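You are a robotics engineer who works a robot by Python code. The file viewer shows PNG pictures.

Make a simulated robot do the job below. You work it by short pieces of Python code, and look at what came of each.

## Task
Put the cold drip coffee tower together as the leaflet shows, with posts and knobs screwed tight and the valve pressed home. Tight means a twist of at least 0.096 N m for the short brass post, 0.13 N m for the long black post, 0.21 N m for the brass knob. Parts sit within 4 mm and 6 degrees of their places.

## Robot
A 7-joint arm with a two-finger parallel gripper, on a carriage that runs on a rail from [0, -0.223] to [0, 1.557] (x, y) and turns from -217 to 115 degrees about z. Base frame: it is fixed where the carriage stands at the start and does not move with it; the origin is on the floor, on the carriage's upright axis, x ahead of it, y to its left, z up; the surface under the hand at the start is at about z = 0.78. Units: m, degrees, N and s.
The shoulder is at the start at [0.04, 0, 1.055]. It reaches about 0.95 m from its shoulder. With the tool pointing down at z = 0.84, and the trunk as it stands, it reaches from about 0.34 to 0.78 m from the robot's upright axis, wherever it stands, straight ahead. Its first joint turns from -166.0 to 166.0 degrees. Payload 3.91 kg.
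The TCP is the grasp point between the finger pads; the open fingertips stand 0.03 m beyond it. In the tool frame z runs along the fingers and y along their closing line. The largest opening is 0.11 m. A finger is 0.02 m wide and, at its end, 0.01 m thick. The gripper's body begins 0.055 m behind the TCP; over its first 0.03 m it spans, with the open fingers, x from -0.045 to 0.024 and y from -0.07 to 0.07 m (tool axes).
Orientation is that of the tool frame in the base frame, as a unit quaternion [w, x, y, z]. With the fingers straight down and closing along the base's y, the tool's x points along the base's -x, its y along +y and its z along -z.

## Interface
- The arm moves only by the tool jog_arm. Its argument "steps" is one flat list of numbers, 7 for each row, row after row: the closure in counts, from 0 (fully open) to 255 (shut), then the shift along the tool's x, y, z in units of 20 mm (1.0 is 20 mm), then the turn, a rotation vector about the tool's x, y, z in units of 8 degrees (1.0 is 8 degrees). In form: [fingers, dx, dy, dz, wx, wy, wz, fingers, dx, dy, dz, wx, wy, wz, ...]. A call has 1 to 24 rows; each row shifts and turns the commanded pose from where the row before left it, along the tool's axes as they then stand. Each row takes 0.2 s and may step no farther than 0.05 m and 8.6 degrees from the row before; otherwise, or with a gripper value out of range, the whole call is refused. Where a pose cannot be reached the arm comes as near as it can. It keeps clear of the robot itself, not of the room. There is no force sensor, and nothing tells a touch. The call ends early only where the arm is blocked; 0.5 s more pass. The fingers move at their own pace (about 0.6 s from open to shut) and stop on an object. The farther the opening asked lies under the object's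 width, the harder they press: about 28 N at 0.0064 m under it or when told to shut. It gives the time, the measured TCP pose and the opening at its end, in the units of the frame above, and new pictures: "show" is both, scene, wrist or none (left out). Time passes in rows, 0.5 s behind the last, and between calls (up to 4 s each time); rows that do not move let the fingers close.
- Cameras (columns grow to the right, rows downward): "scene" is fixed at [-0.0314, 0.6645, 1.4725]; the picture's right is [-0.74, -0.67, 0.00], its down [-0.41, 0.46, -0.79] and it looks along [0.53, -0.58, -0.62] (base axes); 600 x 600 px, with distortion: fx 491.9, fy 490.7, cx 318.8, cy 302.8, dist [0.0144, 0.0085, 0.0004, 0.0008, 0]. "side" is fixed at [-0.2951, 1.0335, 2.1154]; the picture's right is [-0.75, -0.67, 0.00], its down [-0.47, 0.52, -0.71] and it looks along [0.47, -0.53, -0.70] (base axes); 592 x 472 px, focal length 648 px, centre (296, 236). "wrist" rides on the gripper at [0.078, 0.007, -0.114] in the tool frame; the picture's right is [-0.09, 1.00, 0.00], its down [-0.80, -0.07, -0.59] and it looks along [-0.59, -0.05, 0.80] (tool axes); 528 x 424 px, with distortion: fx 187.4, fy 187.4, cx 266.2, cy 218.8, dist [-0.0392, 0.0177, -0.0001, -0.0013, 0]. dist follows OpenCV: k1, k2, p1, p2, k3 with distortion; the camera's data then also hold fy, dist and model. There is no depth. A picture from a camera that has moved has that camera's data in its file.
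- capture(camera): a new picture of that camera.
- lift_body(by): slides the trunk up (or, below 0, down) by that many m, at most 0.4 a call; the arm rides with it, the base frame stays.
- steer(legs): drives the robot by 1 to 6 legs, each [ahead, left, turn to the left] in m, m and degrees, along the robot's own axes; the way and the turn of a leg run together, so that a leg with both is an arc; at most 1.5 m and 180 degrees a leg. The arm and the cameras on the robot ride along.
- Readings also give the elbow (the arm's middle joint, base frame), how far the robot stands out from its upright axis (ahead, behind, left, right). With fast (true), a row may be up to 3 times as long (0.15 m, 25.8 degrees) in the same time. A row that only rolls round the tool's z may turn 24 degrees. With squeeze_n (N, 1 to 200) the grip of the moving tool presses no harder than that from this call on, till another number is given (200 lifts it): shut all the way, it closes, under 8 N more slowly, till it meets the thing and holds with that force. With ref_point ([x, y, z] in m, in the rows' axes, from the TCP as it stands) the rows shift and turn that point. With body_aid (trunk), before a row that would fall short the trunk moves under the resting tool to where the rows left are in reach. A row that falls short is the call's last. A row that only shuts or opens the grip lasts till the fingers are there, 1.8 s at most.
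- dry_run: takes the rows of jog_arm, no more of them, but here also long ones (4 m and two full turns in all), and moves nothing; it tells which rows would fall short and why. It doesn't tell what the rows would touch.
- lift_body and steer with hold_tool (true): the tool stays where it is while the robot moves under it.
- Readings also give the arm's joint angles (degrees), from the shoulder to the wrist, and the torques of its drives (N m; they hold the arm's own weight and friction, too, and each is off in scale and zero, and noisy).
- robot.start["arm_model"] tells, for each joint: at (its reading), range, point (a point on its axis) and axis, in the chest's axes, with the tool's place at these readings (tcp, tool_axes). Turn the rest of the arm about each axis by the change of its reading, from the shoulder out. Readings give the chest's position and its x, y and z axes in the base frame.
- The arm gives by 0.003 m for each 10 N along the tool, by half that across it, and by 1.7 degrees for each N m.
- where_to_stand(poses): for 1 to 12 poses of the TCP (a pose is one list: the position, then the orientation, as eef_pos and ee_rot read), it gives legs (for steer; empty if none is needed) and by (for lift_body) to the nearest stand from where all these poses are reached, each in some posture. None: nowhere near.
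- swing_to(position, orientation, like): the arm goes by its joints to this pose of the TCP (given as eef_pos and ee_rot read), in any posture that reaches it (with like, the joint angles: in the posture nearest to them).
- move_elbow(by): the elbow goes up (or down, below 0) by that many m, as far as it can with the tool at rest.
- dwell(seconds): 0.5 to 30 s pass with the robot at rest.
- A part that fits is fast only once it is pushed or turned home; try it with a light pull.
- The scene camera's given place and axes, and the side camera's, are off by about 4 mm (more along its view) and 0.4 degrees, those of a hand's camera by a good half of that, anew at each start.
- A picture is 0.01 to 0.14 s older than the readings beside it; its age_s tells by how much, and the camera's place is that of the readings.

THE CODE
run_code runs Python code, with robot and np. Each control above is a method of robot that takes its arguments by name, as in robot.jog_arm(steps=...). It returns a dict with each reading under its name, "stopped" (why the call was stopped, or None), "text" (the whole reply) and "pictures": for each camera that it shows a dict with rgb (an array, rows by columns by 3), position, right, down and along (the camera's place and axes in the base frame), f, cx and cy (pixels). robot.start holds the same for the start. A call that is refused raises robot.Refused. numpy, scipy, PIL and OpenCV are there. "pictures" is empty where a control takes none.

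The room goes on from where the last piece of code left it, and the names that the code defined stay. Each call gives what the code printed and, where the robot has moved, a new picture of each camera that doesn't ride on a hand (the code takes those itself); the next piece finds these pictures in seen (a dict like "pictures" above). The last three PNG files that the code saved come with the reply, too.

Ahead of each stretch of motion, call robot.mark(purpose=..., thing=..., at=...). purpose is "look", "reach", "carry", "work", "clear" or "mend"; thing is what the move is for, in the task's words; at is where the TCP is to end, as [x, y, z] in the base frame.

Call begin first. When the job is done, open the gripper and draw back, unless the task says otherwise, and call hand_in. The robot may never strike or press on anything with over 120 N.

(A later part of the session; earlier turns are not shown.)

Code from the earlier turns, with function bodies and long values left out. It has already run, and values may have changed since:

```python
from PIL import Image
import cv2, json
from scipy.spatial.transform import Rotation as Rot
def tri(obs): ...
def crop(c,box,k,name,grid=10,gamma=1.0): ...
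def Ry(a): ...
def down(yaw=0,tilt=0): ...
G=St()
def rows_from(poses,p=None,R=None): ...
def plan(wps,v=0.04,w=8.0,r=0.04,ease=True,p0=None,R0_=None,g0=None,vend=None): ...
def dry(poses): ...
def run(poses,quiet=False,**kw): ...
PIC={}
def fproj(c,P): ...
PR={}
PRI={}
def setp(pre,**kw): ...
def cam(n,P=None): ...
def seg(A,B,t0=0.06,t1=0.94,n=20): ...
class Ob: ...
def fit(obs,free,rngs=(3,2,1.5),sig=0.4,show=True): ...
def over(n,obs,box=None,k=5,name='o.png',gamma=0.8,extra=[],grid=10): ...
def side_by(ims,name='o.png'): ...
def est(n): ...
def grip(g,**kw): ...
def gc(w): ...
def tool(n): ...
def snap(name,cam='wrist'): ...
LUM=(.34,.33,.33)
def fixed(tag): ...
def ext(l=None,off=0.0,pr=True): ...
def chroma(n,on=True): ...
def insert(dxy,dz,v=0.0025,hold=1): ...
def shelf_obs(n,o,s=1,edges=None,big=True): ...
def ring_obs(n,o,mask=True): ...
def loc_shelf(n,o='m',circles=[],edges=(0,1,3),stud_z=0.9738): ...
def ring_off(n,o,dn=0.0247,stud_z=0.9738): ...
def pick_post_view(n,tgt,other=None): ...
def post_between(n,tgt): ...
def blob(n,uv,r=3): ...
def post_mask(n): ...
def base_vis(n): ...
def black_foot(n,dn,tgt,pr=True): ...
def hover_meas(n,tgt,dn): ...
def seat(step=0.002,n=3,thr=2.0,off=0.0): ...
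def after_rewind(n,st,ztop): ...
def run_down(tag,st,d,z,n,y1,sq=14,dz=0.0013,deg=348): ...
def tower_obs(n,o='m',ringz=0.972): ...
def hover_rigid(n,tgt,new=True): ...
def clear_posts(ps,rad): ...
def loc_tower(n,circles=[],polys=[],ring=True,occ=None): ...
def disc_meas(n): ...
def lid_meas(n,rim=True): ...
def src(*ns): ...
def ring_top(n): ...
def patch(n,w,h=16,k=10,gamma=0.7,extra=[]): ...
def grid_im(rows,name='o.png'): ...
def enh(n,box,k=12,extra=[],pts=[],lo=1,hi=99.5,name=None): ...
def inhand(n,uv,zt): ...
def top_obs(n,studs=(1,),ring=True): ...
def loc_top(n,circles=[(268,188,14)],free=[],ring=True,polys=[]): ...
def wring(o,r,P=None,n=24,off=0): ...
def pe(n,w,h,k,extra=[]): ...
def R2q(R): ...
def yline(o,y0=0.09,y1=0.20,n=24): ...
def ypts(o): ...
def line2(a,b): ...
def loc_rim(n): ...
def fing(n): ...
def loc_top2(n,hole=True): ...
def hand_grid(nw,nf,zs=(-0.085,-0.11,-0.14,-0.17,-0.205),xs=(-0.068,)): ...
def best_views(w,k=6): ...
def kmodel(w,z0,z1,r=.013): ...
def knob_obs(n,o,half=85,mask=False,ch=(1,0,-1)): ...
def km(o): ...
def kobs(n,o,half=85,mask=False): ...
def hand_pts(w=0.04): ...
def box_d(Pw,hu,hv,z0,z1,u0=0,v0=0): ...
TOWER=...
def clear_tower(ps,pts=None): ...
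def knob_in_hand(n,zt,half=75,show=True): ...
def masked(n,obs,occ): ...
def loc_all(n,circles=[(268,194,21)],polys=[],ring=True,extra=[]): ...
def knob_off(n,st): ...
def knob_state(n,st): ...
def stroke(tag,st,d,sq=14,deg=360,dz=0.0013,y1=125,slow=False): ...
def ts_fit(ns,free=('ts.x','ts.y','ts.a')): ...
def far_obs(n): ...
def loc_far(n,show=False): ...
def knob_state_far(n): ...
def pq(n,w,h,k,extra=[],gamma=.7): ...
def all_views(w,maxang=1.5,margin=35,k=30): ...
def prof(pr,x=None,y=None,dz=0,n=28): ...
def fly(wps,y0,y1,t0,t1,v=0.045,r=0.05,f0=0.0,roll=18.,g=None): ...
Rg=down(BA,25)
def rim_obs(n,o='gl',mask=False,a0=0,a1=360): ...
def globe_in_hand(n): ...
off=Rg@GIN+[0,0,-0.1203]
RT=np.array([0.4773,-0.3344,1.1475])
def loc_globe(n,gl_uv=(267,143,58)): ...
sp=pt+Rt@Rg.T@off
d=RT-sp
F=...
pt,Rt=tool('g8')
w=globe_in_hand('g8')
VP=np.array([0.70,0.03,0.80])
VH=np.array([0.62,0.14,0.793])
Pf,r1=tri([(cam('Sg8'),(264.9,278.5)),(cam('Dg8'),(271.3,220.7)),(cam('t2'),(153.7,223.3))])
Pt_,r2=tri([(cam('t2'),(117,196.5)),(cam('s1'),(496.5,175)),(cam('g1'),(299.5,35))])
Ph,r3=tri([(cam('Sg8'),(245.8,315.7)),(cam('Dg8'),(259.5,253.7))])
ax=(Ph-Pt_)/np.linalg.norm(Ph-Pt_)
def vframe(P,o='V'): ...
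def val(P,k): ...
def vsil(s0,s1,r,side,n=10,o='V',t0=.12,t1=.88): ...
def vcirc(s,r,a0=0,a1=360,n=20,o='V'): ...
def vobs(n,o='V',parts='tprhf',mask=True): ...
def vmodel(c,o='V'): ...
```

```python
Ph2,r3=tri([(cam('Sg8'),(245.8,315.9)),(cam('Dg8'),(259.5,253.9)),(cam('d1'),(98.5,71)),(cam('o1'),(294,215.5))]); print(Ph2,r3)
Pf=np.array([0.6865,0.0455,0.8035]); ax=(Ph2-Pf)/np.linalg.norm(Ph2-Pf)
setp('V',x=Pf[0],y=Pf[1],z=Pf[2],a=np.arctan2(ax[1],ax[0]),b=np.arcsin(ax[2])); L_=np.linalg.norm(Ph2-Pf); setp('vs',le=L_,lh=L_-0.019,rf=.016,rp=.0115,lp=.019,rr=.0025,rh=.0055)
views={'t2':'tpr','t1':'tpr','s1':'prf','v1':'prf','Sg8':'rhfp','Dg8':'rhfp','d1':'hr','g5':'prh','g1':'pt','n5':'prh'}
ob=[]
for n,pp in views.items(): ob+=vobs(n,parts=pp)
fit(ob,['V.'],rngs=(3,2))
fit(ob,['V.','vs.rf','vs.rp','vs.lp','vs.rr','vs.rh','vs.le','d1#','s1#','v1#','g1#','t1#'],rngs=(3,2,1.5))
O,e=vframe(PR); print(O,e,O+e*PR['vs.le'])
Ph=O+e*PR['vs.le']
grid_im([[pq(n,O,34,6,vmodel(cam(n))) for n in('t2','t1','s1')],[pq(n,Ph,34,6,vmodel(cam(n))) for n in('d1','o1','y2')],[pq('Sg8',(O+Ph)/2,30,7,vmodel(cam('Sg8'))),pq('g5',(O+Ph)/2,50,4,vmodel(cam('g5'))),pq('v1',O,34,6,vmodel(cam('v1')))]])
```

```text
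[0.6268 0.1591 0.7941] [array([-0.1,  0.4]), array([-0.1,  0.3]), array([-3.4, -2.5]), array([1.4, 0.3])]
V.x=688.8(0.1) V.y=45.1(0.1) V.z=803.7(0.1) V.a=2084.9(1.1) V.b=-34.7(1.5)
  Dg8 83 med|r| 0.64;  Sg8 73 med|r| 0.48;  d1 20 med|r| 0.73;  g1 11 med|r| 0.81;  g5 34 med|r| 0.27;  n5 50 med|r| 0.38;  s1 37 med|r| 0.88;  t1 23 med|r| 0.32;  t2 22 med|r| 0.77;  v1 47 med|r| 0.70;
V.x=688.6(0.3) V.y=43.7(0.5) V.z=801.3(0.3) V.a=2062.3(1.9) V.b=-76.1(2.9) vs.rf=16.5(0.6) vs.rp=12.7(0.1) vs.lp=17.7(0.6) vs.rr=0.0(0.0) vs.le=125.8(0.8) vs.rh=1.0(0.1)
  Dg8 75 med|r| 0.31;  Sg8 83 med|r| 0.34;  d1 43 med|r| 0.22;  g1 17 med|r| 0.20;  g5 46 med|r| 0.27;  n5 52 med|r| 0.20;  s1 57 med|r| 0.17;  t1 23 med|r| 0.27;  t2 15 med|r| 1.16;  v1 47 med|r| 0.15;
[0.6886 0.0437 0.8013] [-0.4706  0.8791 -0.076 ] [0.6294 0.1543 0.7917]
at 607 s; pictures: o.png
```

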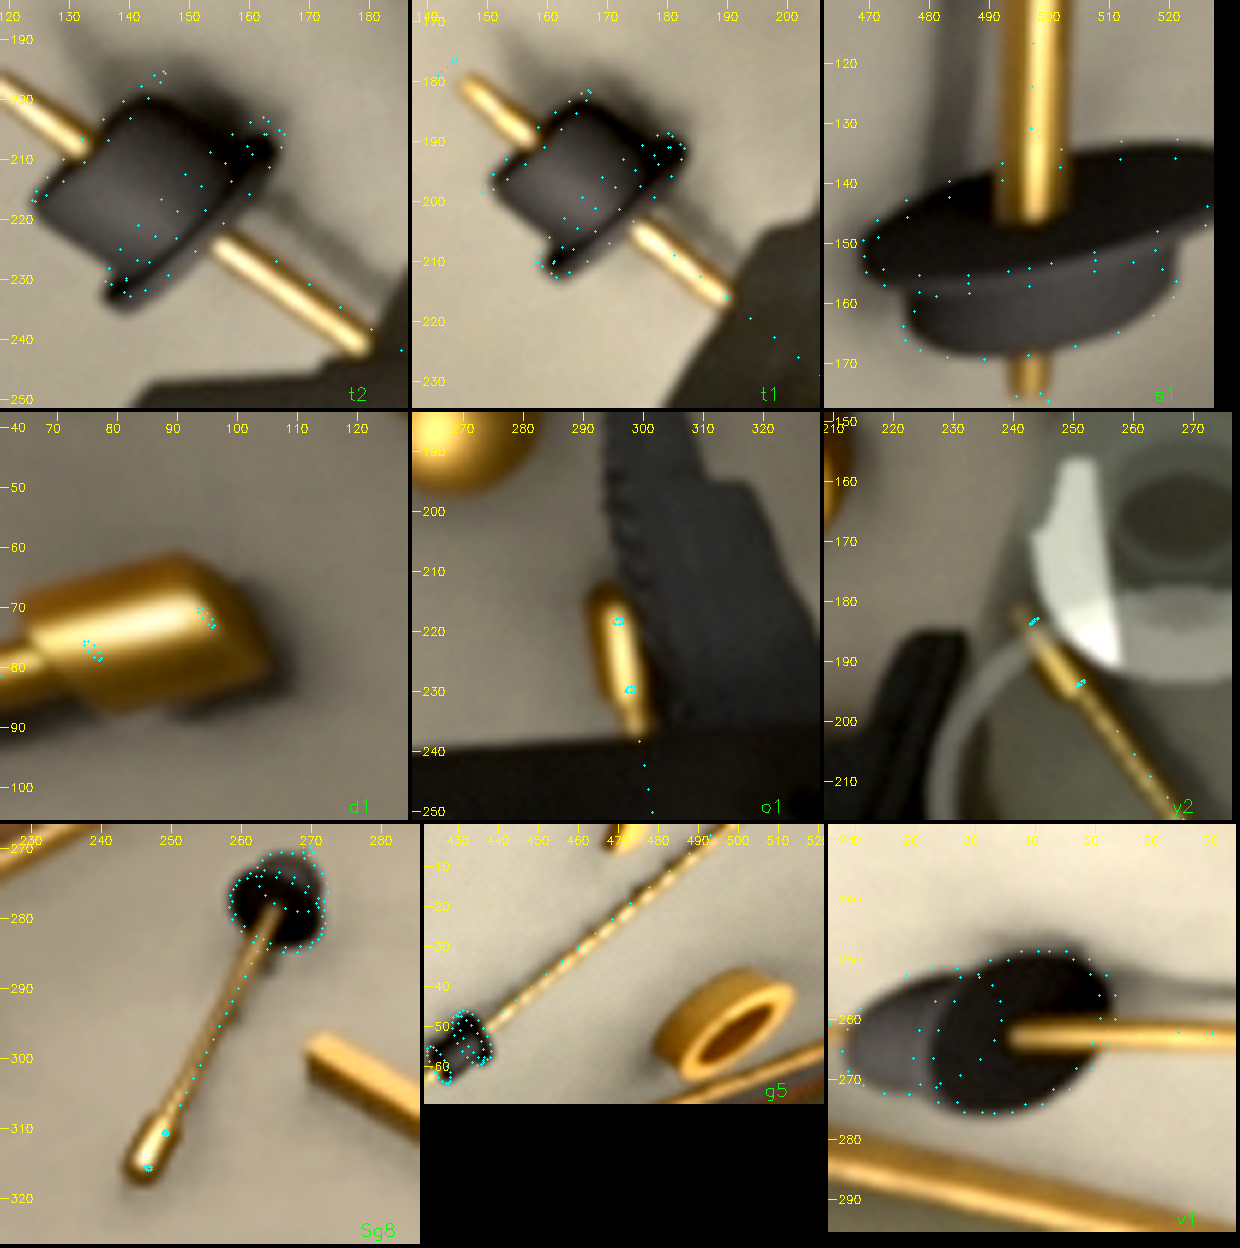

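```python
setp('vs',rf=.016,tf=.003,rp=.012,lp=.019,lt=.035,rt=.002,rr=.0025,lh=.107,le=.128,rh=.006)
O=np.array([0.6875,0.0447,0.803]); Ph=np.array([0.628,0.158,0.7937]); e=(Ph-O)/np.linalg.norm(Ph-O)
setp('V',x=O[0],y=O[1],z=O[2],a=np.arctan2(e[1],e[0]),b=np.arcsin(e[2])); VA=np.degrees(PR['V.a']); print(VA,np.degrees(PR['V.b']))
c=cam('g8'); pt,Rt=tool('g8')
for tau in(14,18,22,26,30):
    u=np.array([np.cos(np.radians(tau)),0,np.sin(np.radians(tau))]); print(tau,[fproj(c,pt+Rt@(np.array([0,0,.028])+u*s))[0].round() for s in(.115,.134,.15)])
TAU=25; Rv=down(VA,-TAU); Hc=O+e*(0.128-0.0135)
tip=np.r_[Hc[:2],0]+np.r_[Rv[:2,2]/-Rv[2,2]*(Hc[2]-0.7925),0.7925]; VG=tip-0.03*Rv[:,2]; VHv=VG-0.025*Rv[:,2]; print(Hc,VG,VHv)
ps=plan([(G.p-0.045*Rg[:,2],None,None),([0.41,-0.20,1.30],down(5,15),None),([0.52,0.07,1.08],down(70,-5),gc(0.035)),(VHv-0.06*Rv[:,2],Rv,gc(0.028)),(VHv,Rv,None)],v=0.045,w=8.3,r=0.05)
TOWER.append((.052,.052,1.148,1.248)); TOWER+=[(.015,.015,1.14,1.162,0,.085),(.015,.015,1.14,1.162,0,-.085)]
print(len(ps),clear_tower(ps)); dry(ps+[(VG,Rv,gc(.028))])
```

```text
117.70640994296173 -4.156461580479235
14 [array([253.,  14.]), array([249., -31.]), array([245., -80.])]
18 [array([254.,  23.]), array([251., -17.]), array([248., -56.])]
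22 [array([255.,  31.]), array([253.,  -3.]), array([250., -36.])]
26 [array([256.,  39.]), array([254.,   9.]), array([252., -18.])]
30 [array([257.,  47.]), array([255.,  21.]), array([254.,  -2.])]
[0.6344 0.1458 0.7947] [0.629  0.1561 0.8197] [0.6241 0.1655 0.8423]
23 [0, 21, 24, 26, 29, 59, 79, 97, 121, 143, 174, 184, 200, 222, 247, 272, 301, 333, 368, 382, 373, 367, 364]
DRY 24 every row is in reach
at 607 s; pictures: scene, side
```

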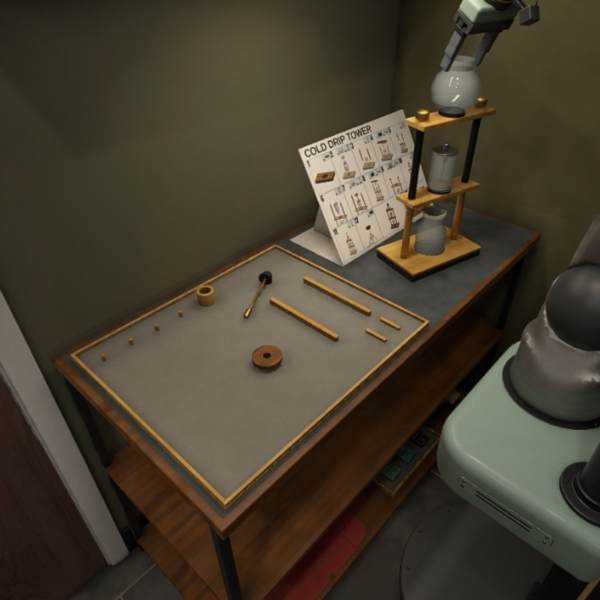

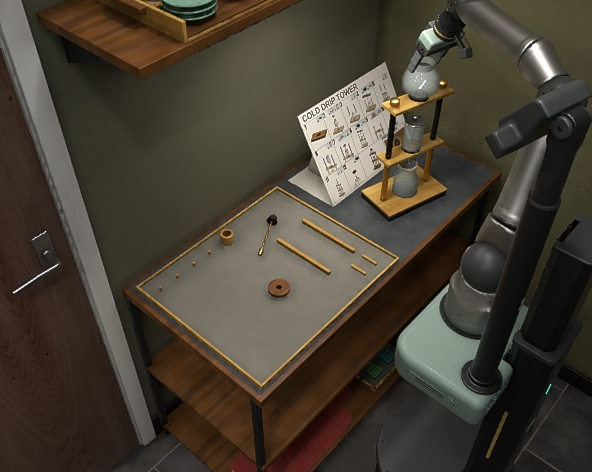

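```python
TAU=28; Rv=down(VA,-TAU); Hc=O+e*(0.128-0.0135)
tip=np.r_[Hc[:2],0]+np.r_[Rv[:2,2]/-Rv[2,2]*(Hc[2]-0.7928),0.7928]; VG=tip-0.03*Rv[:,2]; VHv=VG-0.022*Rv[:,2]; print(Hc,VG,VHv)
ps=plan([(G.p-0.05*Rg[:,2],None,None),([0.40,-0.20,1.305],down(5,15),None),([0.52,0.07,1.08],down(70,-5),gc(0.035)),(VHv-0.06*Rv[:,2],Rv,gc(0.028)),(VHv,Rv,None)],v=0.045,w=8.4,r=0.04)
print(len(ps),clear_tower(ps)); r_=dry(ps)
robot.mark(purpose='reach',thing='valve',at=VG.tolist())
if 'every row' in r_['text']:
    run(ps); ext(); snap('z1'); fixed('z1'); print(G.last['elbow'])
    over('z1',[],box=(140,0,400,250),k=4,extra=vmodel(cam('z1')),name='o.png')
```

```text
[0.6344 0.1458 0.7947] [0.6283 0.1574 0.8193] [0.6235 0.1665 0.8387]
23 [0, 22, 29, 33, 35, 59, 83, 96, 120, 142, 172, 183, 199, 222, 248, 274, 304, 338, 374, 388, 380, 373, 370]
DRY 23 every row is in reach
t 611.7 p [0.6267 0.1663 0.8356] err mm [ 3.2 -0.2 -3.1] rot err [-0.13 -0.09 -0.2 ] w 0.0278 stop None
   q [-163.6, -79.5, -107.2, 86.8, -99.6, 92.2, -48.0] tau [-0.31, 29.11, 12.66, -2.66, -0.72, 0.32, 0.04] xy [-0.0014, 0.021, -0.5] chest z 1.0517
   Fext [-1.4  0.5  2.4] t7 0.097 d [ 0.41 -1.29 -0.67 -0.37 -0.16 -0.11]
[0.4081, -0.0537, 1.1122]
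at 612 s; pictures: scene, side, o.png
```

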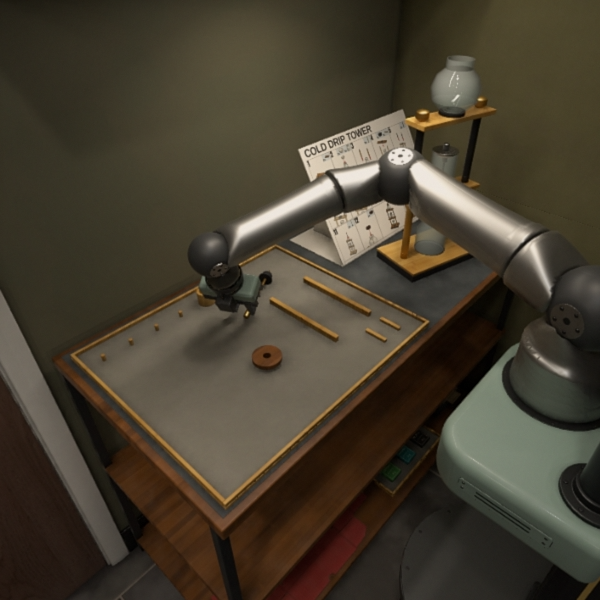

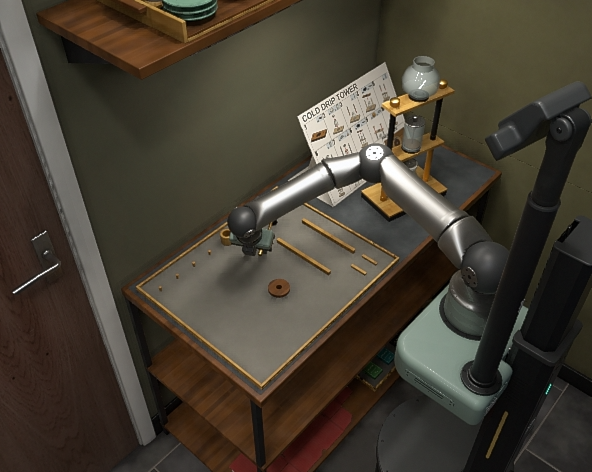

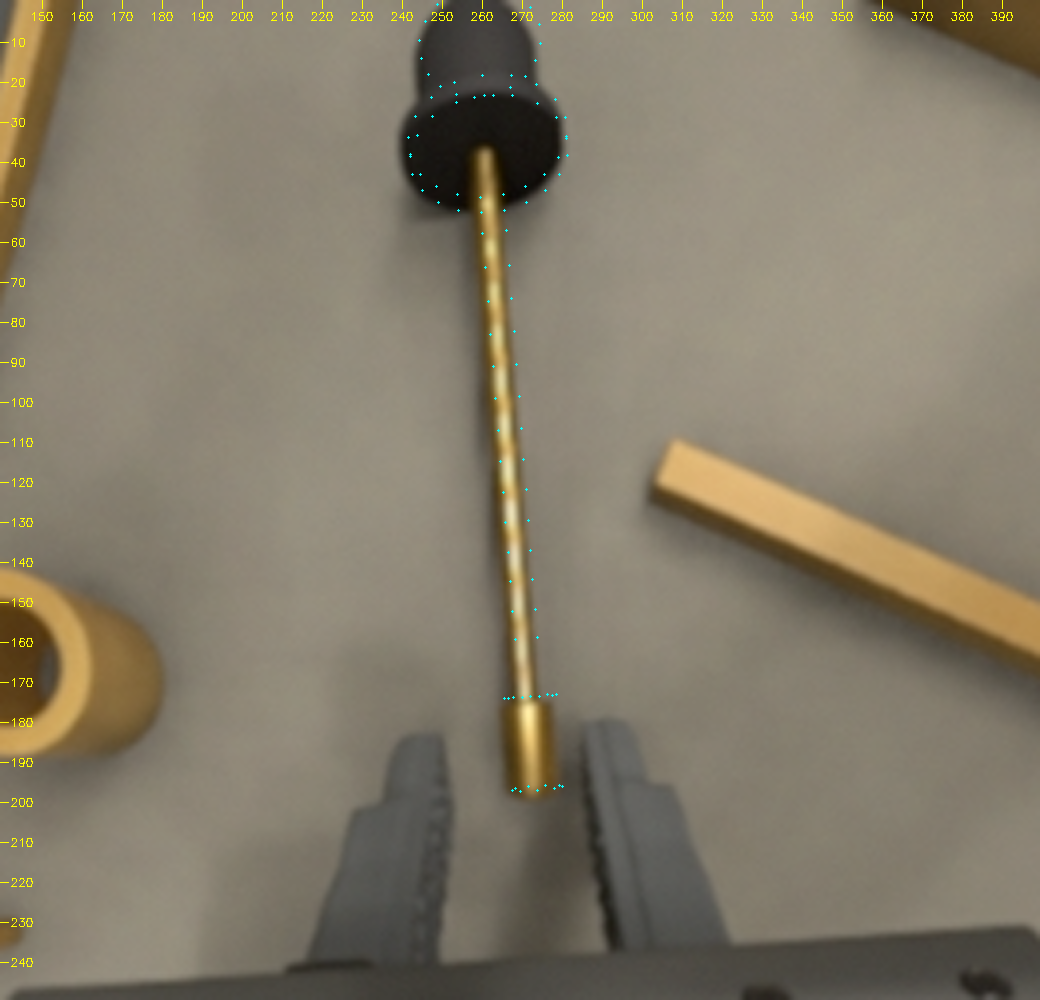

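```python
n='z1'; chroma(n,False)
def vobs2(n,o='V',handle=True,plug=True,r0=.02,r1='lh'):
    c=cam(n); ob=[Ob(n,vsil(r0,r1,0.,1,24,o,.03,.95),pol='ridge',thr=.3,mask=False)]
    if plug: ob+=[Ob(n,vcirc(0,'rf',95,170,8,o),ch=LUM,thr=1,mask=False),Ob(n,vcirc(0,'rf',190,265,8,o),ch=LUM,thr=1,mask=False),Ob(n,vcirc(0,'rf',-60,60,8,o),ch=LUM,thr=.7,mask=False)]+[Ob(n,vsil(-.009,'-lp','rp',s,4,o),ch=LUM,thr=1,mask=False) for s in(-1,1)]
    return ob
chroma(n); oh=[Ob(n,vsil('lh','le','rh',s,6),ch=(1,0,0),thr=1.5,mask=False) for s in(-1,1)]+[Ob(n,vcirc('le','rh',-50,50,6),ch=(1,0,0),thr=1.5,mask=False),Ob(n,vcirc('lh','rh',45,70,3),ch=(1,0,0),thr=1.5,mask=False),Ob(n,vcirc('lh','rh',-70,-45,3),ch=(1,0,0),thr=1.5,mask=False)]+[Ob(n,vsil(.03,'lh','rr',s,14),ch=(1,0,0),thr=1.5,mask=False) for s in(-1,1)]
def chromify(obs,n):
    chroma(n); fl=PIC[n]['fl']; chroma(n,False)
    for o in obs:
        def find(rng,o=o,f=Ob.find):
            k=PIC[n]['fl']; PIC[n]['fl']=fl; f(o,rng); PIC[n]['fl']=k
        o.find=find
    return obs
ob=chromify(oh,n)+vobs2(n)[1:]
PR['V.z']=0.8035; PR['V.b']=-np.arcsin(0.010/0.128)
fit(ob,['V.x','V.y','V.a'],rngs=(2,1.5)); fit(ob,['V.x','V.y','V.a','vs.le','vs.lh','vs.rh','vs.rr','vs.rf','vs.rp'],rngs=(1.5,1.2))
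O,e=vframe(PR); pt,Rt=tool(n); print(O,np.degrees(PR['V.a']),'tool',pt,est(n)[0],Rot.from_matrix(Rt@Rv.T).as_rotvec(degrees=True))
side_by([over(n,ob,box=(230,0,295,70),k=8,extra=vmodel(cam(n)),name=None),over(n,ob,box=(240,140,305,210),k=8,name=None)])
```

```text
V.x=688.0(0.1) V.y=46.4(0.1) V.a=2059.7(1.4)
  z1 72 med|r| 0.39;
V.x=688.5(0.1) V.y=45.5(0.1) V.a=2055.9(1.1) vs.rf=16.8(0.1) vs.rp=12.3(0.1) vs.rr=3.1(0.1) vs.lh=108.5(0.2) vs.le=129.2(0.3) vs.rh=5.5(0.1)
  z1 78 med|r| 0.11;
[0.6885 0.0455 0.8035] 117.79692271889203 tool [0.6275 0.1676 0.8357] [0.6269 0.1672 0.8352] [ 0.0188 -0.3639 -0.1548]
at 612 s; pictures: o.png
```

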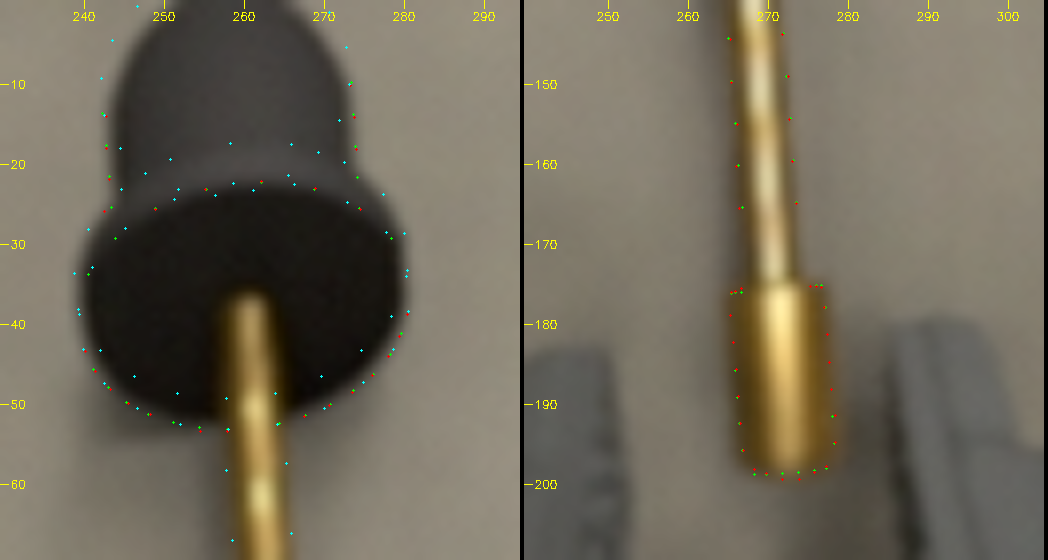

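```python
Hc=O+e*0.1152
tip=np.r_[Hc[:2],0]+np.r_[Rv[:2,2]/-Rv[2,2]*(Hc[2]-0.7928),0.7928]; VG=tip-0.03*Rv[:,2]
d=VG+[0,0,0.0015]-pt; print(VG,d)
run(plan([(G.p+d,None,gc(0.022))],v=0.008)); F0,_=ext(); snap('z2')
def valve_fit_cam(n):
    oh=[Ob(n,vsil('lh','le','rh',s,6),ch=(1,0,0),thr=1.5,mask=False) for s in(-1,1)]+[Ob(n,vcirc('le','rh',-50,50,6),ch=(1,0,0),thr=1.5,mask=False),Ob(n,vcirc('lh','rh',45,70,3),ch=(1,0,0),thr=1.5,mask=False),Ob(n,vcirc('lh','rh',-70,-45,3),ch=(1,0,0),thr=1.5,mask=False)]+[Ob(n,vsil(.03,'lh','rr',s,14),ch=(1,0,0),thr=1.5,mask=False) for s in(-1,1)]
    ob=chromify(oh,n)+vobs2(n)[1:]; fit(ob,[n+'#'],rngs=(3,2,1.5)); pt,Rt=tool(n); print('tool',pt,'est',est(n)[0],'to target (tool axes)',(Rt.T@(VG-pt)*1e3).round(1),'dz',(VG-pt)[2]*1e3); return ob
ob=valve_fit_cam('z2'); over('z2',ob,box=(230,140,310,230),k=9);
```

```text
[0.6289 0.1588 0.8193] [ 0.0013 -0.0087 -0.0149]
t 612.6 p [0.6276 0.1592 0.8203] err mm [ 2.8  1.4 -3.5] rot err [-0.04 -0.15 -0.17] w 0.0221 stop None
   q [-163.5, -79.6, -110.3, 86.9, -99.5, 89.1, -47.4] tau [-0.71, 29.75, 12.48, -2.32, -0.68, 0.37, -0.04] xy [-0.0014, 0.021, -0.5] chest z 1.0563
   Fext [-0.7  0.3  1.7] t7 0.017 d [ 0.01 -0.8  -0.61  0.1  -0.12 -0.06]

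  z2 79 med|r| 0.16;
tool [0.6288 0.1587 0.8208] est [0.628  0.1593 0.82  ] to target (tool axes) [-0.8 -0.1  1.2] dz -1.470221145501771
at 613 s; pictures: scene, side, o.png
```

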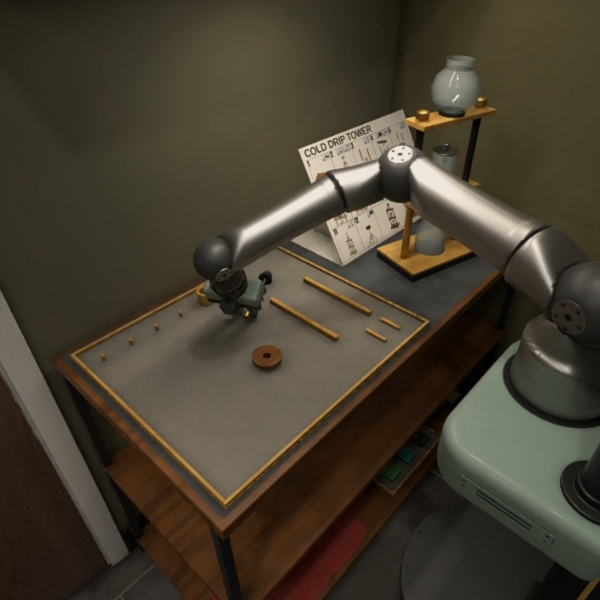

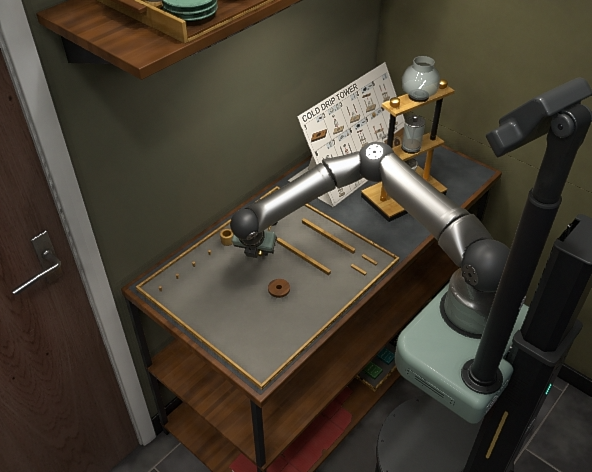

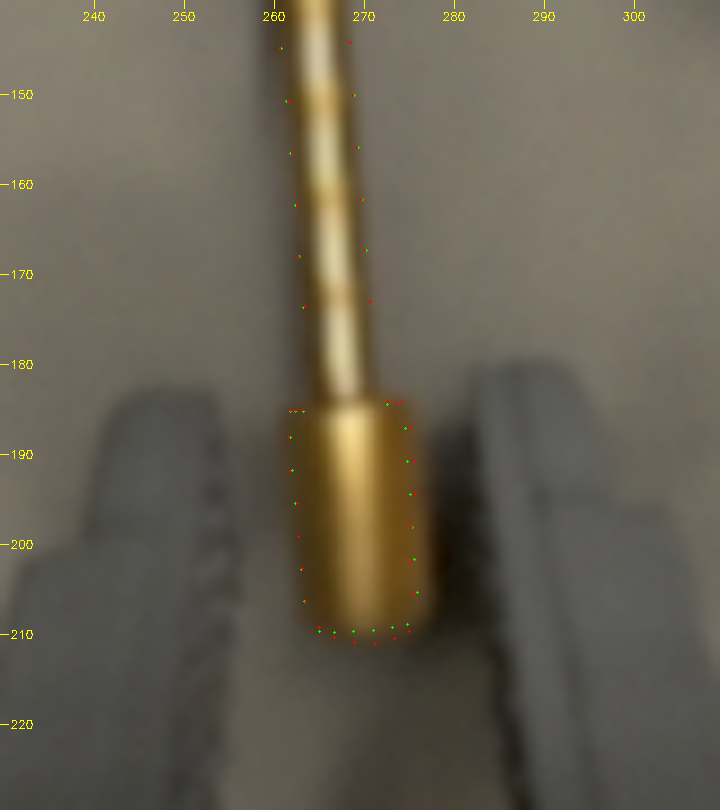

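```python
insert((0,0),0.0014,v=0.0007,hold=0); F,_=ext()
if F[2]<F0[2]+2: print(seat(step=0.0007,n=3,thr=F0[2]+2))
snap('z3'); valve_fit_cam('z3')
grip(255,squeeze_n=200); ext(); snap('z4'); fixed('z4'); ob=valve_fit_cam('z4')
def valve_rel(n,o='V'):
    pt,Rt=tool(n); O_,e_=vframe(PR,o); return Rt.T@(O_-pt),Rt.T@e_
VO,VE=valve_rel('z4'); print('flange in hand',VO,'axis',VE,'handle end',VO+VE*PR['vs.le'])
side_by([over('z4',ob,box=(230,0,295,70),k=8,extra=vmodel(cam('z4')),name=None),over('z4',ob,box=(235,160,305,230),k=8,name=None)])
```

```text
t 613.5 p [0.6275 0.1591 0.8195] err mm [ 2.7  1.3 -2.9] rot err [-0.04 -0.15 -0.17] w 0.0221 stop None
   q [-163.5, -79.7, -110.4, 86.9, -99.6, 89.0, -47.4] tau [-0.57, 29.88, 12.13, -3.1, -0.68, 0.39, -0.06] xy [-0.0014, 0.021, -0.5] chest z 1.0563
   Fext [-1.5  0.9  2.1] t7 -0.003 d [ 0.15 -0.69 -0.95 -0.72 -0.12 -0.04]
   Fext [-1.2  1.   3.6] t7 0.057 d [ 0.33 -1.76 -1.32 -0.57  0.04 -0.08]
   Fext [-1.1  1.4  6.1] t7 0.027 d [-0.4  -3.01 -2.37 -0.53  0.17 -0.09]
True

  z3 79 med|r| 0.18;
tool [0.628  0.1585 0.8194] est [0.6263 0.1577 0.8197] to target (tool axes) [ 0.1 -1.   0.1] dz -0.07510016299561162
t 615.3 p [0.626  0.1583 0.8199] err mm [ 1.2  0.5 -1.1] rot err [-0.13 -0.09 -0.2 ] w 0.0116 stop None
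   q [-163.6, -79.7, -110.5, 86.9, -99.6, 89.1, -47.3] tau [-0.04, 28.11, 11.26, -2.15, -0.37, 0.26, -0.01] xy [-0.0014, 0.021, -0.5] chest z 1.0563
   Fext [-0.4  1.   4.9] t7 0.047 d [ 0.68 -2.32 -1.8   0.27  0.19 -0.18]

  z4 76 med|r| 0.23;
tool [0.6286 0.1593 0.8194] est [0.6265 0.1591 0.8199] to target (tool axes) [0.4 0.  0.4] dz -0.10493681496137608
flange in hand [ 0.1056 -0.0006  0.075 ] axis [-0.9147  0.0059 -0.4042] handle end [-0.0125  0.0002  0.0228]
at 615 s; pictures: scene, side, o.png
```

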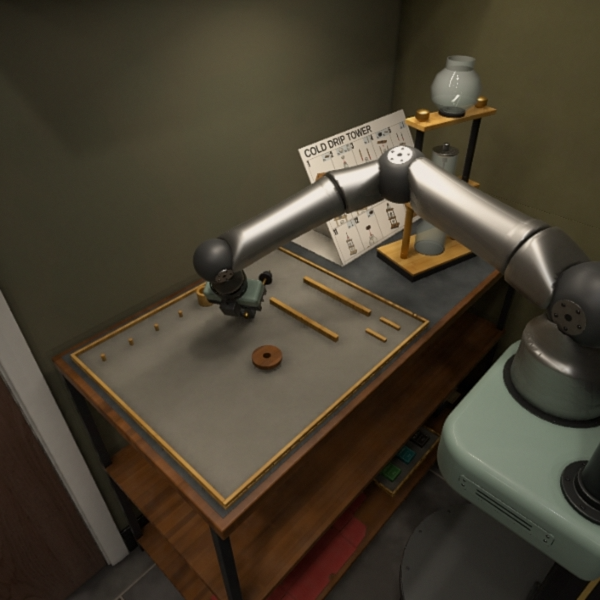

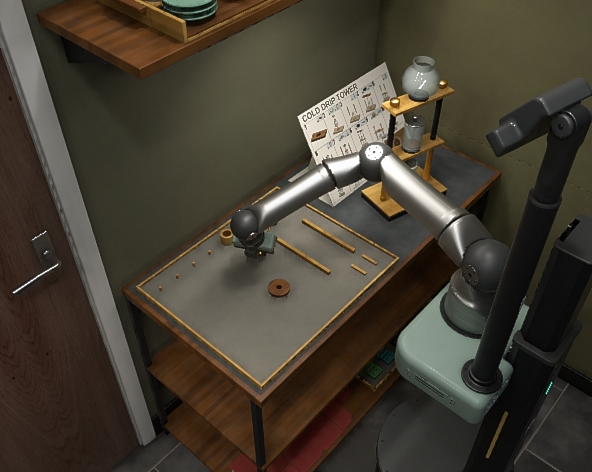

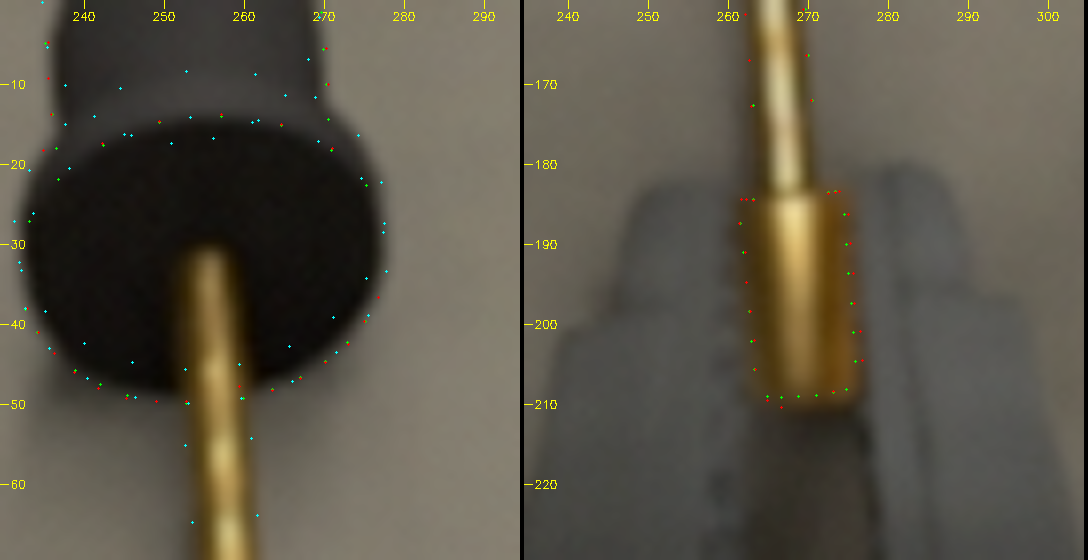

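```python
GC=np.array([0.4778,-0.3339]); TV=90-np.degrees(np.arctan2(-VE[2],-VE[0])); PSI=-10; Rz_=down(PSI,TV); print(TV,Rz_@VE)
def tcp_for(flange,R=None): return np.array(flange)-(Rz_ if R is None else R)@VO
HV=tcp_for(np.r_[GC,1.298]); print(HV)
ps=plan([(G.p+[0,0,0.05],None,255),([0.53,0.08,1.10],None,None),([0.43,-0.12,1.415],None,None),(HV+[-0.003,0.02,0.004],None,None),(HV,None,None)],v=0.046,r=0.06)
N=len(ps); k_=np.arange(1,N+1); s=np.interp(k_,[0,1,2,N-3,N],[0,0.0,0.015,1,1])
ps=[(p_,down(VA+(PSI-VA)*u,-TAU+(TV+TAU)*u),g) for (p_,_,g),u in zip(ps,s)]
rows=np.array(rows_from(ps)); print(N,(np.linalg.norm(rows[:,4:],axis=1)*8).max())
vp=np.array([VO+VE*t+r*np.array(q) for t,r in((-.035,0),(-.019,.012),(0,.016),(.05,0)) for q in([0,1,0],[0,-1,0],[.4,0,-.91],[-.4,0,.91])])
print('valve-tower',clear_tower(ps,vp)); print('hand-tower',clear_tower(ps)); print('valve z',[round((p_+vp@R_.T)[:,2].min(),3) for p_,R_,_ in ps])
print('max z at x>.5',max(([q[2] for p_,R_,_ in ps for q in p_+hand_pts()@R_.T if q[0]>0.5]))); r_=dry(ps); print(r_.keys())
```

```text
66.16148072983117 [0.001  0.0058 1.    ]
[ 0.4524 -0.3288  1.4249]
23 8.680730751987872
valve-tower [284, 282, 261, 245, 219, 199, 186, 179, 180, 174, 160, 150, 144, 143, 148, 136, 103, 62, 30, 16, 18, 16, 15]
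hand-tower [362, 360, 341, 309, 276, 246, 223, 201, 187, 180, 171, 167, 168, 162, 171, 186, 178, 160, 154, 157, 159, 157, 155]
valve z [np.float64(0.802), np.float64(0.827), np.float64(0.855), np.float64(0.884), np.float64(0.913), np.float64(0.942), np.float64(0.971), np.float64(0.999), np.float64(1.028), np.float64(1.056), np.float64(1.083), np.float64(1.112), np.float64(1.142), np.float64(1.173), np.float64(1.205), np.float64(1.235), np.float64(1.252), np.float64(1.257), np.float64(1.261), np.float64(1.265), np.float64(1.267), np.float64(1.264), np.float64(1.263)]
max z at x>.5 1.4141343937262387
DRY 23 every row is in reach
dict_keys(['stopped', 'text', 'every row is in reach', 'pictures'])
at 615 s; pictures: scene, side
```

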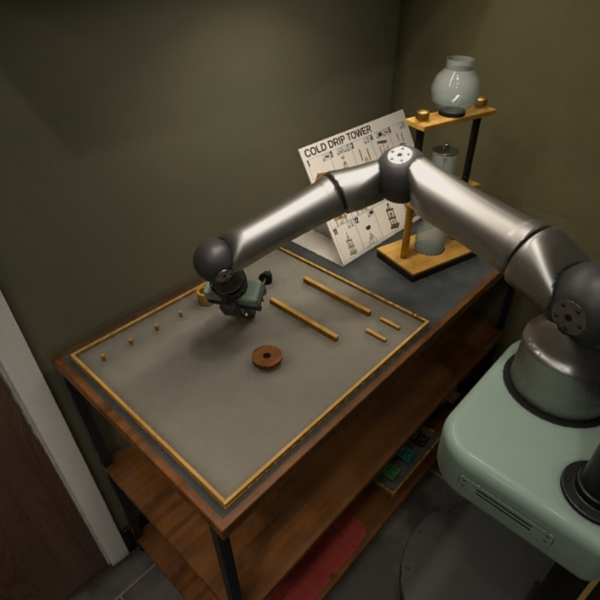

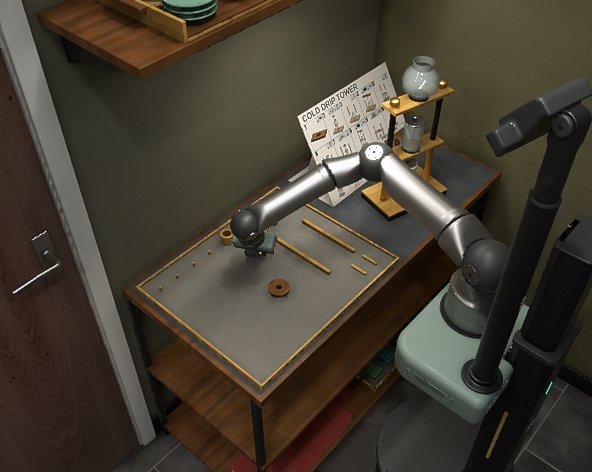

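```python
robot.mark(purpose='carry',thing='valve',at=tcp_for(np.r_[GC,1.152]).tolist())
run(plan([(G.p+[0,0,0.03],None,255)],v=0.012)); ext(); snap('z5')
def valve_in_hand(n,show=False):
    """valve pose in the tool frame: pivot about the grip point, slide along the rod"""
    pt,Rt=tool(n); PR.update({'vh.t':0.,'vh.s':0.,'vh.y':0.,'vh.d':0.}) if 'vh.t' not in PR else None
    PRI['vh.d']=(0,0.0004); PRI['vh.s']=(0,0.002)
    def pose(P):
        g0=VO0+VE0*0.119; e_=Ry(np.degrees(P['vh.t']))@(VE0+[0,P['vh.y'],0]); e_/=np.linalg.norm(e_); return g0+np.cross([0,1,0],VE0)*P['vh.d']+e_*(P['vh.s']-0.119),e_
    def wrap(f):
        def g(P,c):
            o_,e_=pose(P); o_=pt+Rt@o_; e_=Rt@e_; Q=dict((k,v) for k,v in P.items() if k.startswith('vs.')); Q.update({'V.x':o_[0],'V.y':o_[1],'V.z':o_[2],'V.a':np.arctan2(e_[1],e_[0]),'V.b':np.arcsin(np.clip(e_[2],-1,1))}); return f(Q,c)
        return g
    return pose,wrap
VO0,VE0=VO.copy(),VE.copy()
def fit_vh(n,flange=True,rod=(.03,'lh'),show=True):
    pose,wrap=valve_in_hand(n)
    oh=[Ob(n,wrap(vcirc('le','rh',-50,50,6)),ch=(1,0,0),thr=1.5,mask=False),Ob(n,wrap(vcirc('lh','rh',45,70,3)),ch=(1,0,0),thr=1.5,mask=False),Ob(n,wrap(vcirc('lh','rh',-70,-45,3)),ch=(1,0,0),thr=1.5,mask=False)]
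    ob=chromify(oh,n)
    if flange: ob+=[Ob(n,wrap(vcirc(0,'rf',a0,a1,8)),ch=LUM,thr=.7,mask=False) for a0,a1 in((95,165),(195,265),(-60,60))]
    fit(ob,['vh.'],rngs=(4,2,1.5),show=show); o_,e_=pose(PR); print('flange in hand',(o_*1e3).round(1),'axis',e_.round(4)); return ob,o_,e_
ob,o4_,e4_=fit_vh('z4'); ob,o5_,e5_=fit_vh('z5')
side_by([crop(PIC['z4'],(225,0,295,230),4,None),over('z5',ob,box=(225,0,295,230),k=4,name=None)])
```

```text
t 616.4 p [0.6257 0.1587 0.8474] err mm [ 0.9  0.9 -3.6] rot err [-0.04 -0.15 -0.17] w 0.0116 stop None
   q [-163.8, -74.4, -111.7, 87.7, -94.5, 87.8, -48.1] tau [-0.55, 30.23, 12.36, -3.94, -0.49, 0.53, -0.13] xy [-0.0014, 0.021, -0.5] chest z 1.053
   Fext [-0.4  0.8  0.5] t7 -0.073 d [ 0.17 -0.32 -0.38 -0.75  0.07  0.1 ]
vh.t=-1.9(3.3) vh.s=0.1(0.1) vh.y=-0.4(0.9) vh.d=-0.3(0.3)
  z4 29 med|r| 0.09;
flange in hand [105.6  -0.5  74.9] axis [-0.9139  0.0055 -0.4059]
vh.t=5.2(3.4) vh.s=0.3(0.1) vh.y=-0.7(0.9) vh.d=-0.0(0.3)
  z5 32 med|r| 0.09;
flange in hand [105.6  -0.5  74.3] axis [-0.9168  0.0052 -0.3994]
at 616 s; pictures: scene, side, o.png
```

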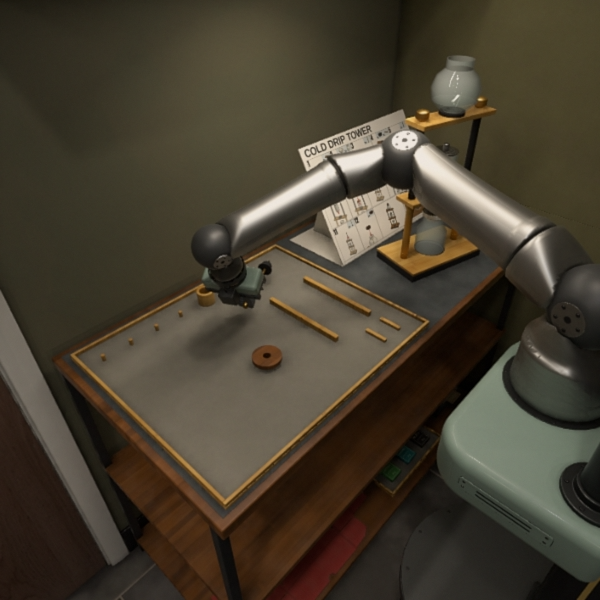

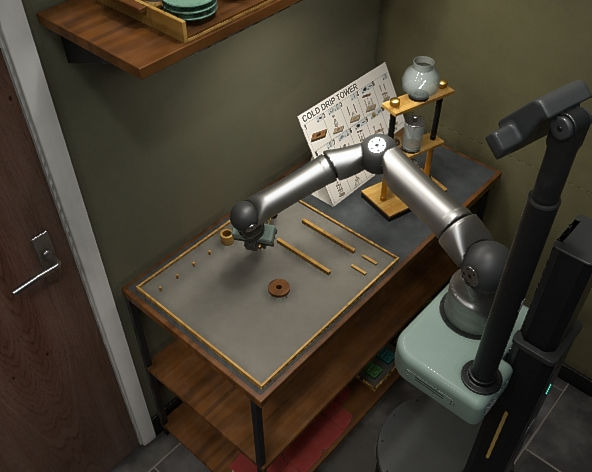

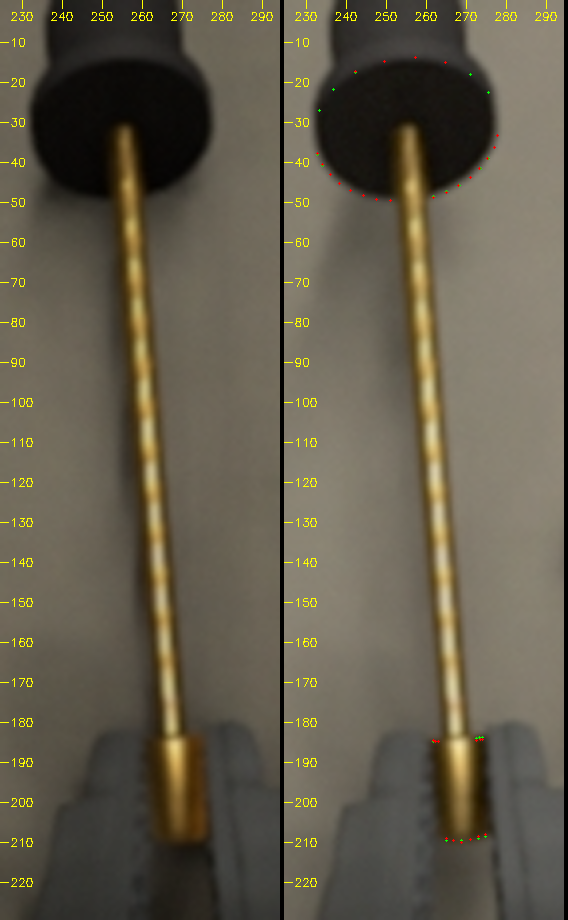

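```python
HV=tcp_for(np.r_[GC,1.303])
ps=plan([([0.53,0.08,1.10],None,255),([0.43,-0.12,1.425],None,None),(HV+[-0.003,0.02,0.004],None,None),(HV,None,None)],v=0.042,r=0.06)
N=len(ps); k_=np.arange(1,N+1); s=np.interp(k_,[0,1,N-3,N],[0,0.015,1,1])
ps=[(p_,down(VA+(PSI-VA)*u,-TAU+(TV+TAU)*u),g) for (p_,_,g),u in zip(ps,s)]
rows=np.array(rows_from(ps)); print(N,(np.linalg.norm(rows[:,4:],axis=1)*8).max()); print('valve-tower',clear_tower(ps,vp)); r_=dry(ps)
if 'every row' in r_['text']:
    run(ps); ext(); snap('z6'); fixed('z6'); print(G.last['elbow'])
    ob,o_,e_=fit_vh('z6')
    im=PIC['z6']['rgb']; Image.fromarray(cv2.resize(im,None,fx=2,fy=2,interpolation=cv2.INTER_CUBIC)).save('p.png')
    side_by([enh('Sz6',(420,0,500,125),7),enh('Dz6',(390,0,460,110),8)])
```

```text
24 7.812982092540215
valve-tower [278, 258, 242, 227, 207, 193, 184, 180, 182, 177, 164, 154, 148, 146, 148, 152, 132, 100, 64, 33, 22, 23, 21, 20]
DRY 24 every row is in reach
t 621.5 p [ 0.4522 -0.3259  1.4259] err mm [-0.2  2.9 -4. ] rot err [-0.29  0.11 -0.05] w 0.0116 stop None
   q [-76.6, -58.8, -48.7, 84.7, -70.5, 63.2, 13.7] tau [0.09, 20.72, 10.77, -4.38, -0.4, -0.77, -0.07] xy [-0.0014, 0.021, -0.5] chest z 1.0531
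   Fext [ 2.   0.5 -0.6] t7 0.022 d [ 0.81 -0.39  0.34 -0.73 -0.06  0.07]
[-0.0081, -0.2899, 1.2742]
vh.t=10.2(3.7) vh.s=0.5(0.2) vh.y=0.3(1.3) vh.d=0.4(0.3)
  z6 30 med|r| 0.28;
flange in hand [105.5  -0.6  74. ] axis [-0.9187  0.0062 -0.3948]
at 622 s; pictures: scene, side, p.png, o.png
```

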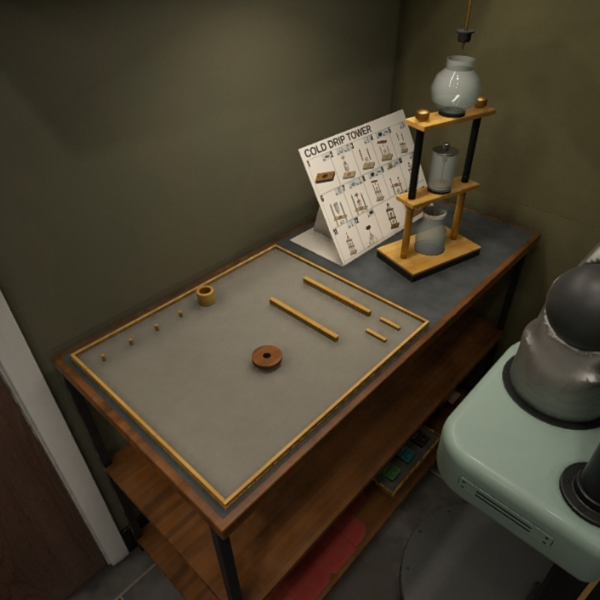

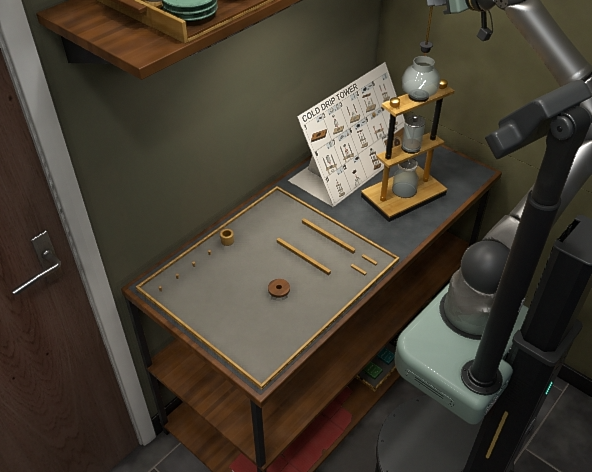

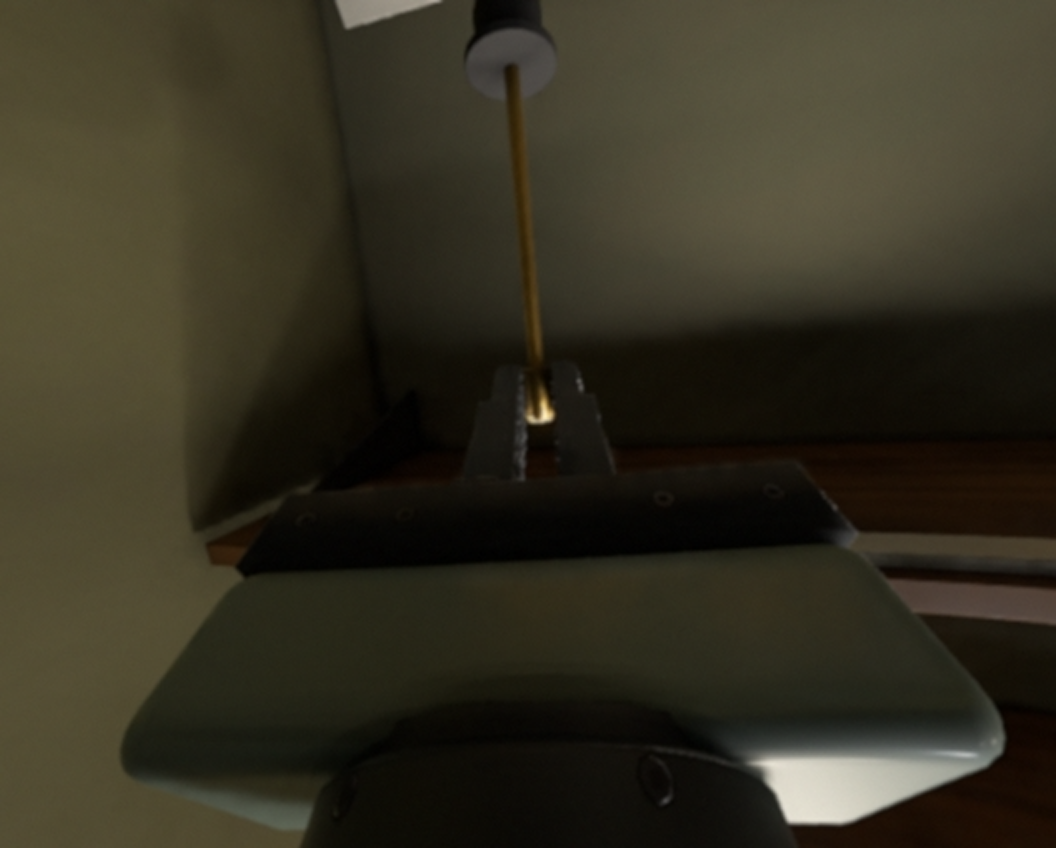

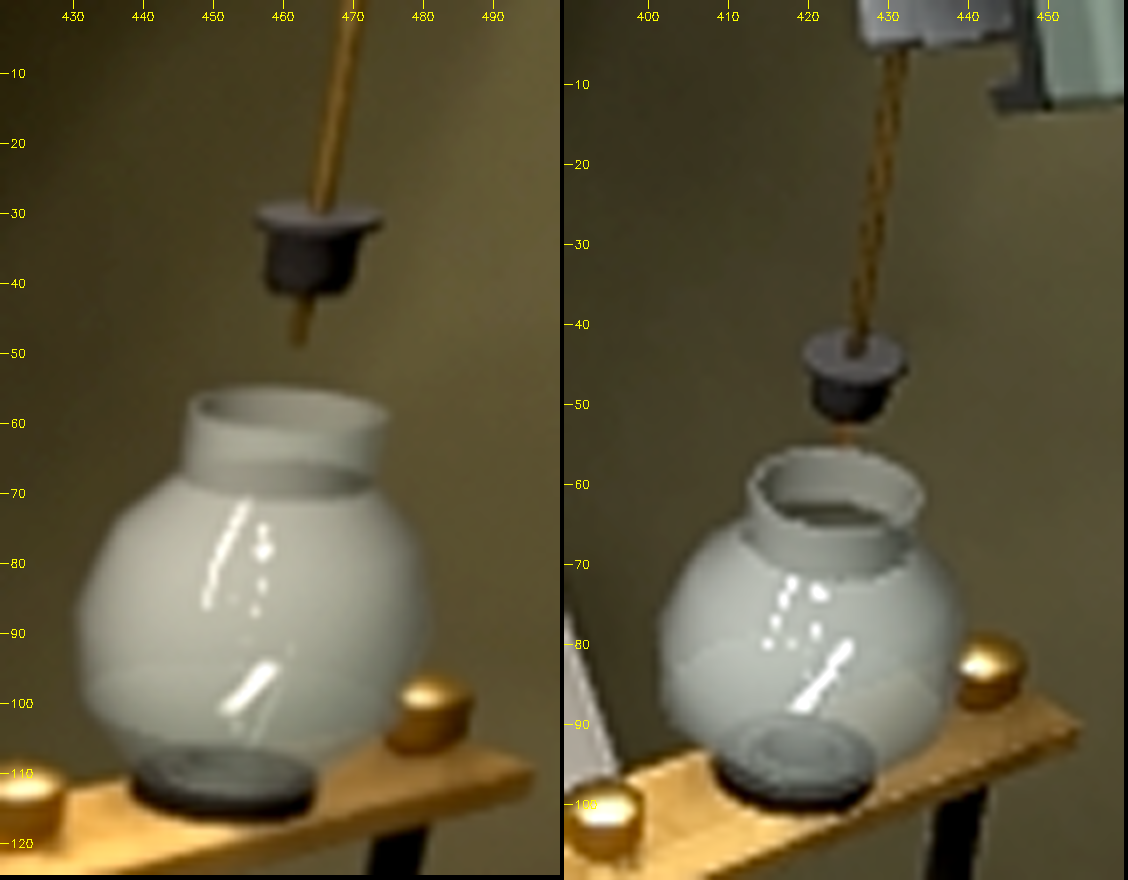

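```python
pt,Rt=tool('z6'); fl=pt+Rt@o_; ax=Rt@e_; print('flange by readings',fl,'axis',ax)
print(tri([(cam('Sz6'),(465.1,30.3)),(cam('Dz6'),(425.8,43.6))]),tri([(cam('Sz6'),(460.6,58.3)),(cam('Dz6'),(423.3,60.6))]))
for n,uv in(('Sz6',(465.1,30.3)),('Dz6',(425.8,43.6))): print(n,fproj(cam(n),fl)[0],uv,fproj(cam(n),np.r_[GC,fl[2]])[0],'rim',fproj(cam(n),np.r_[GC,1.248])[0])
# wall shelf front edge: lines along y, from the side camera and from this picture
print('front-bottom',line2(('Do17',(141,79)),('z6',(480,285.5))),line2(('Do17',(141,79)),('z6',(105,271.5))))
print('front-top',line2(('Do17',(138.7,68)),('z6',(480,308))),line2(('Do17',(138.7,68)),('z6',(106.5,282))))
cc=dict(PIC['z6']); crop(cc,(80,180,528,330),3,'o.png',grid=20,gamma=0.5);
```

```text
flange by readings [ 0.4758 -0.3318  1.2975] axis [0.0117 0.0074 0.9999]
(array([ 0.4776, -0.3324,  1.2956]), [array([-0.3, -0.1]), array([0.2, 0.1])]) (array([ 0.4782, -0.3344,  1.246 ]), [array([-0.4, -0.1]), array([0.3, 0.1])])
Sz6 [465.6792  29.2792] (465.1, 30.3) [465.2641  29.0063] rim [460.4778  57.2173]
Dz6 [426.6065  43.28  ] (425.8, 43.6) [426.3918  42.7235] rim [423.7402  60.1171]
front-bottom [0.5461 1.5339] [0.5432 1.5359]
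front-top [0.5409 1.5583] [0.5435 1.5566]
at 622 s; pictures: o.png
```

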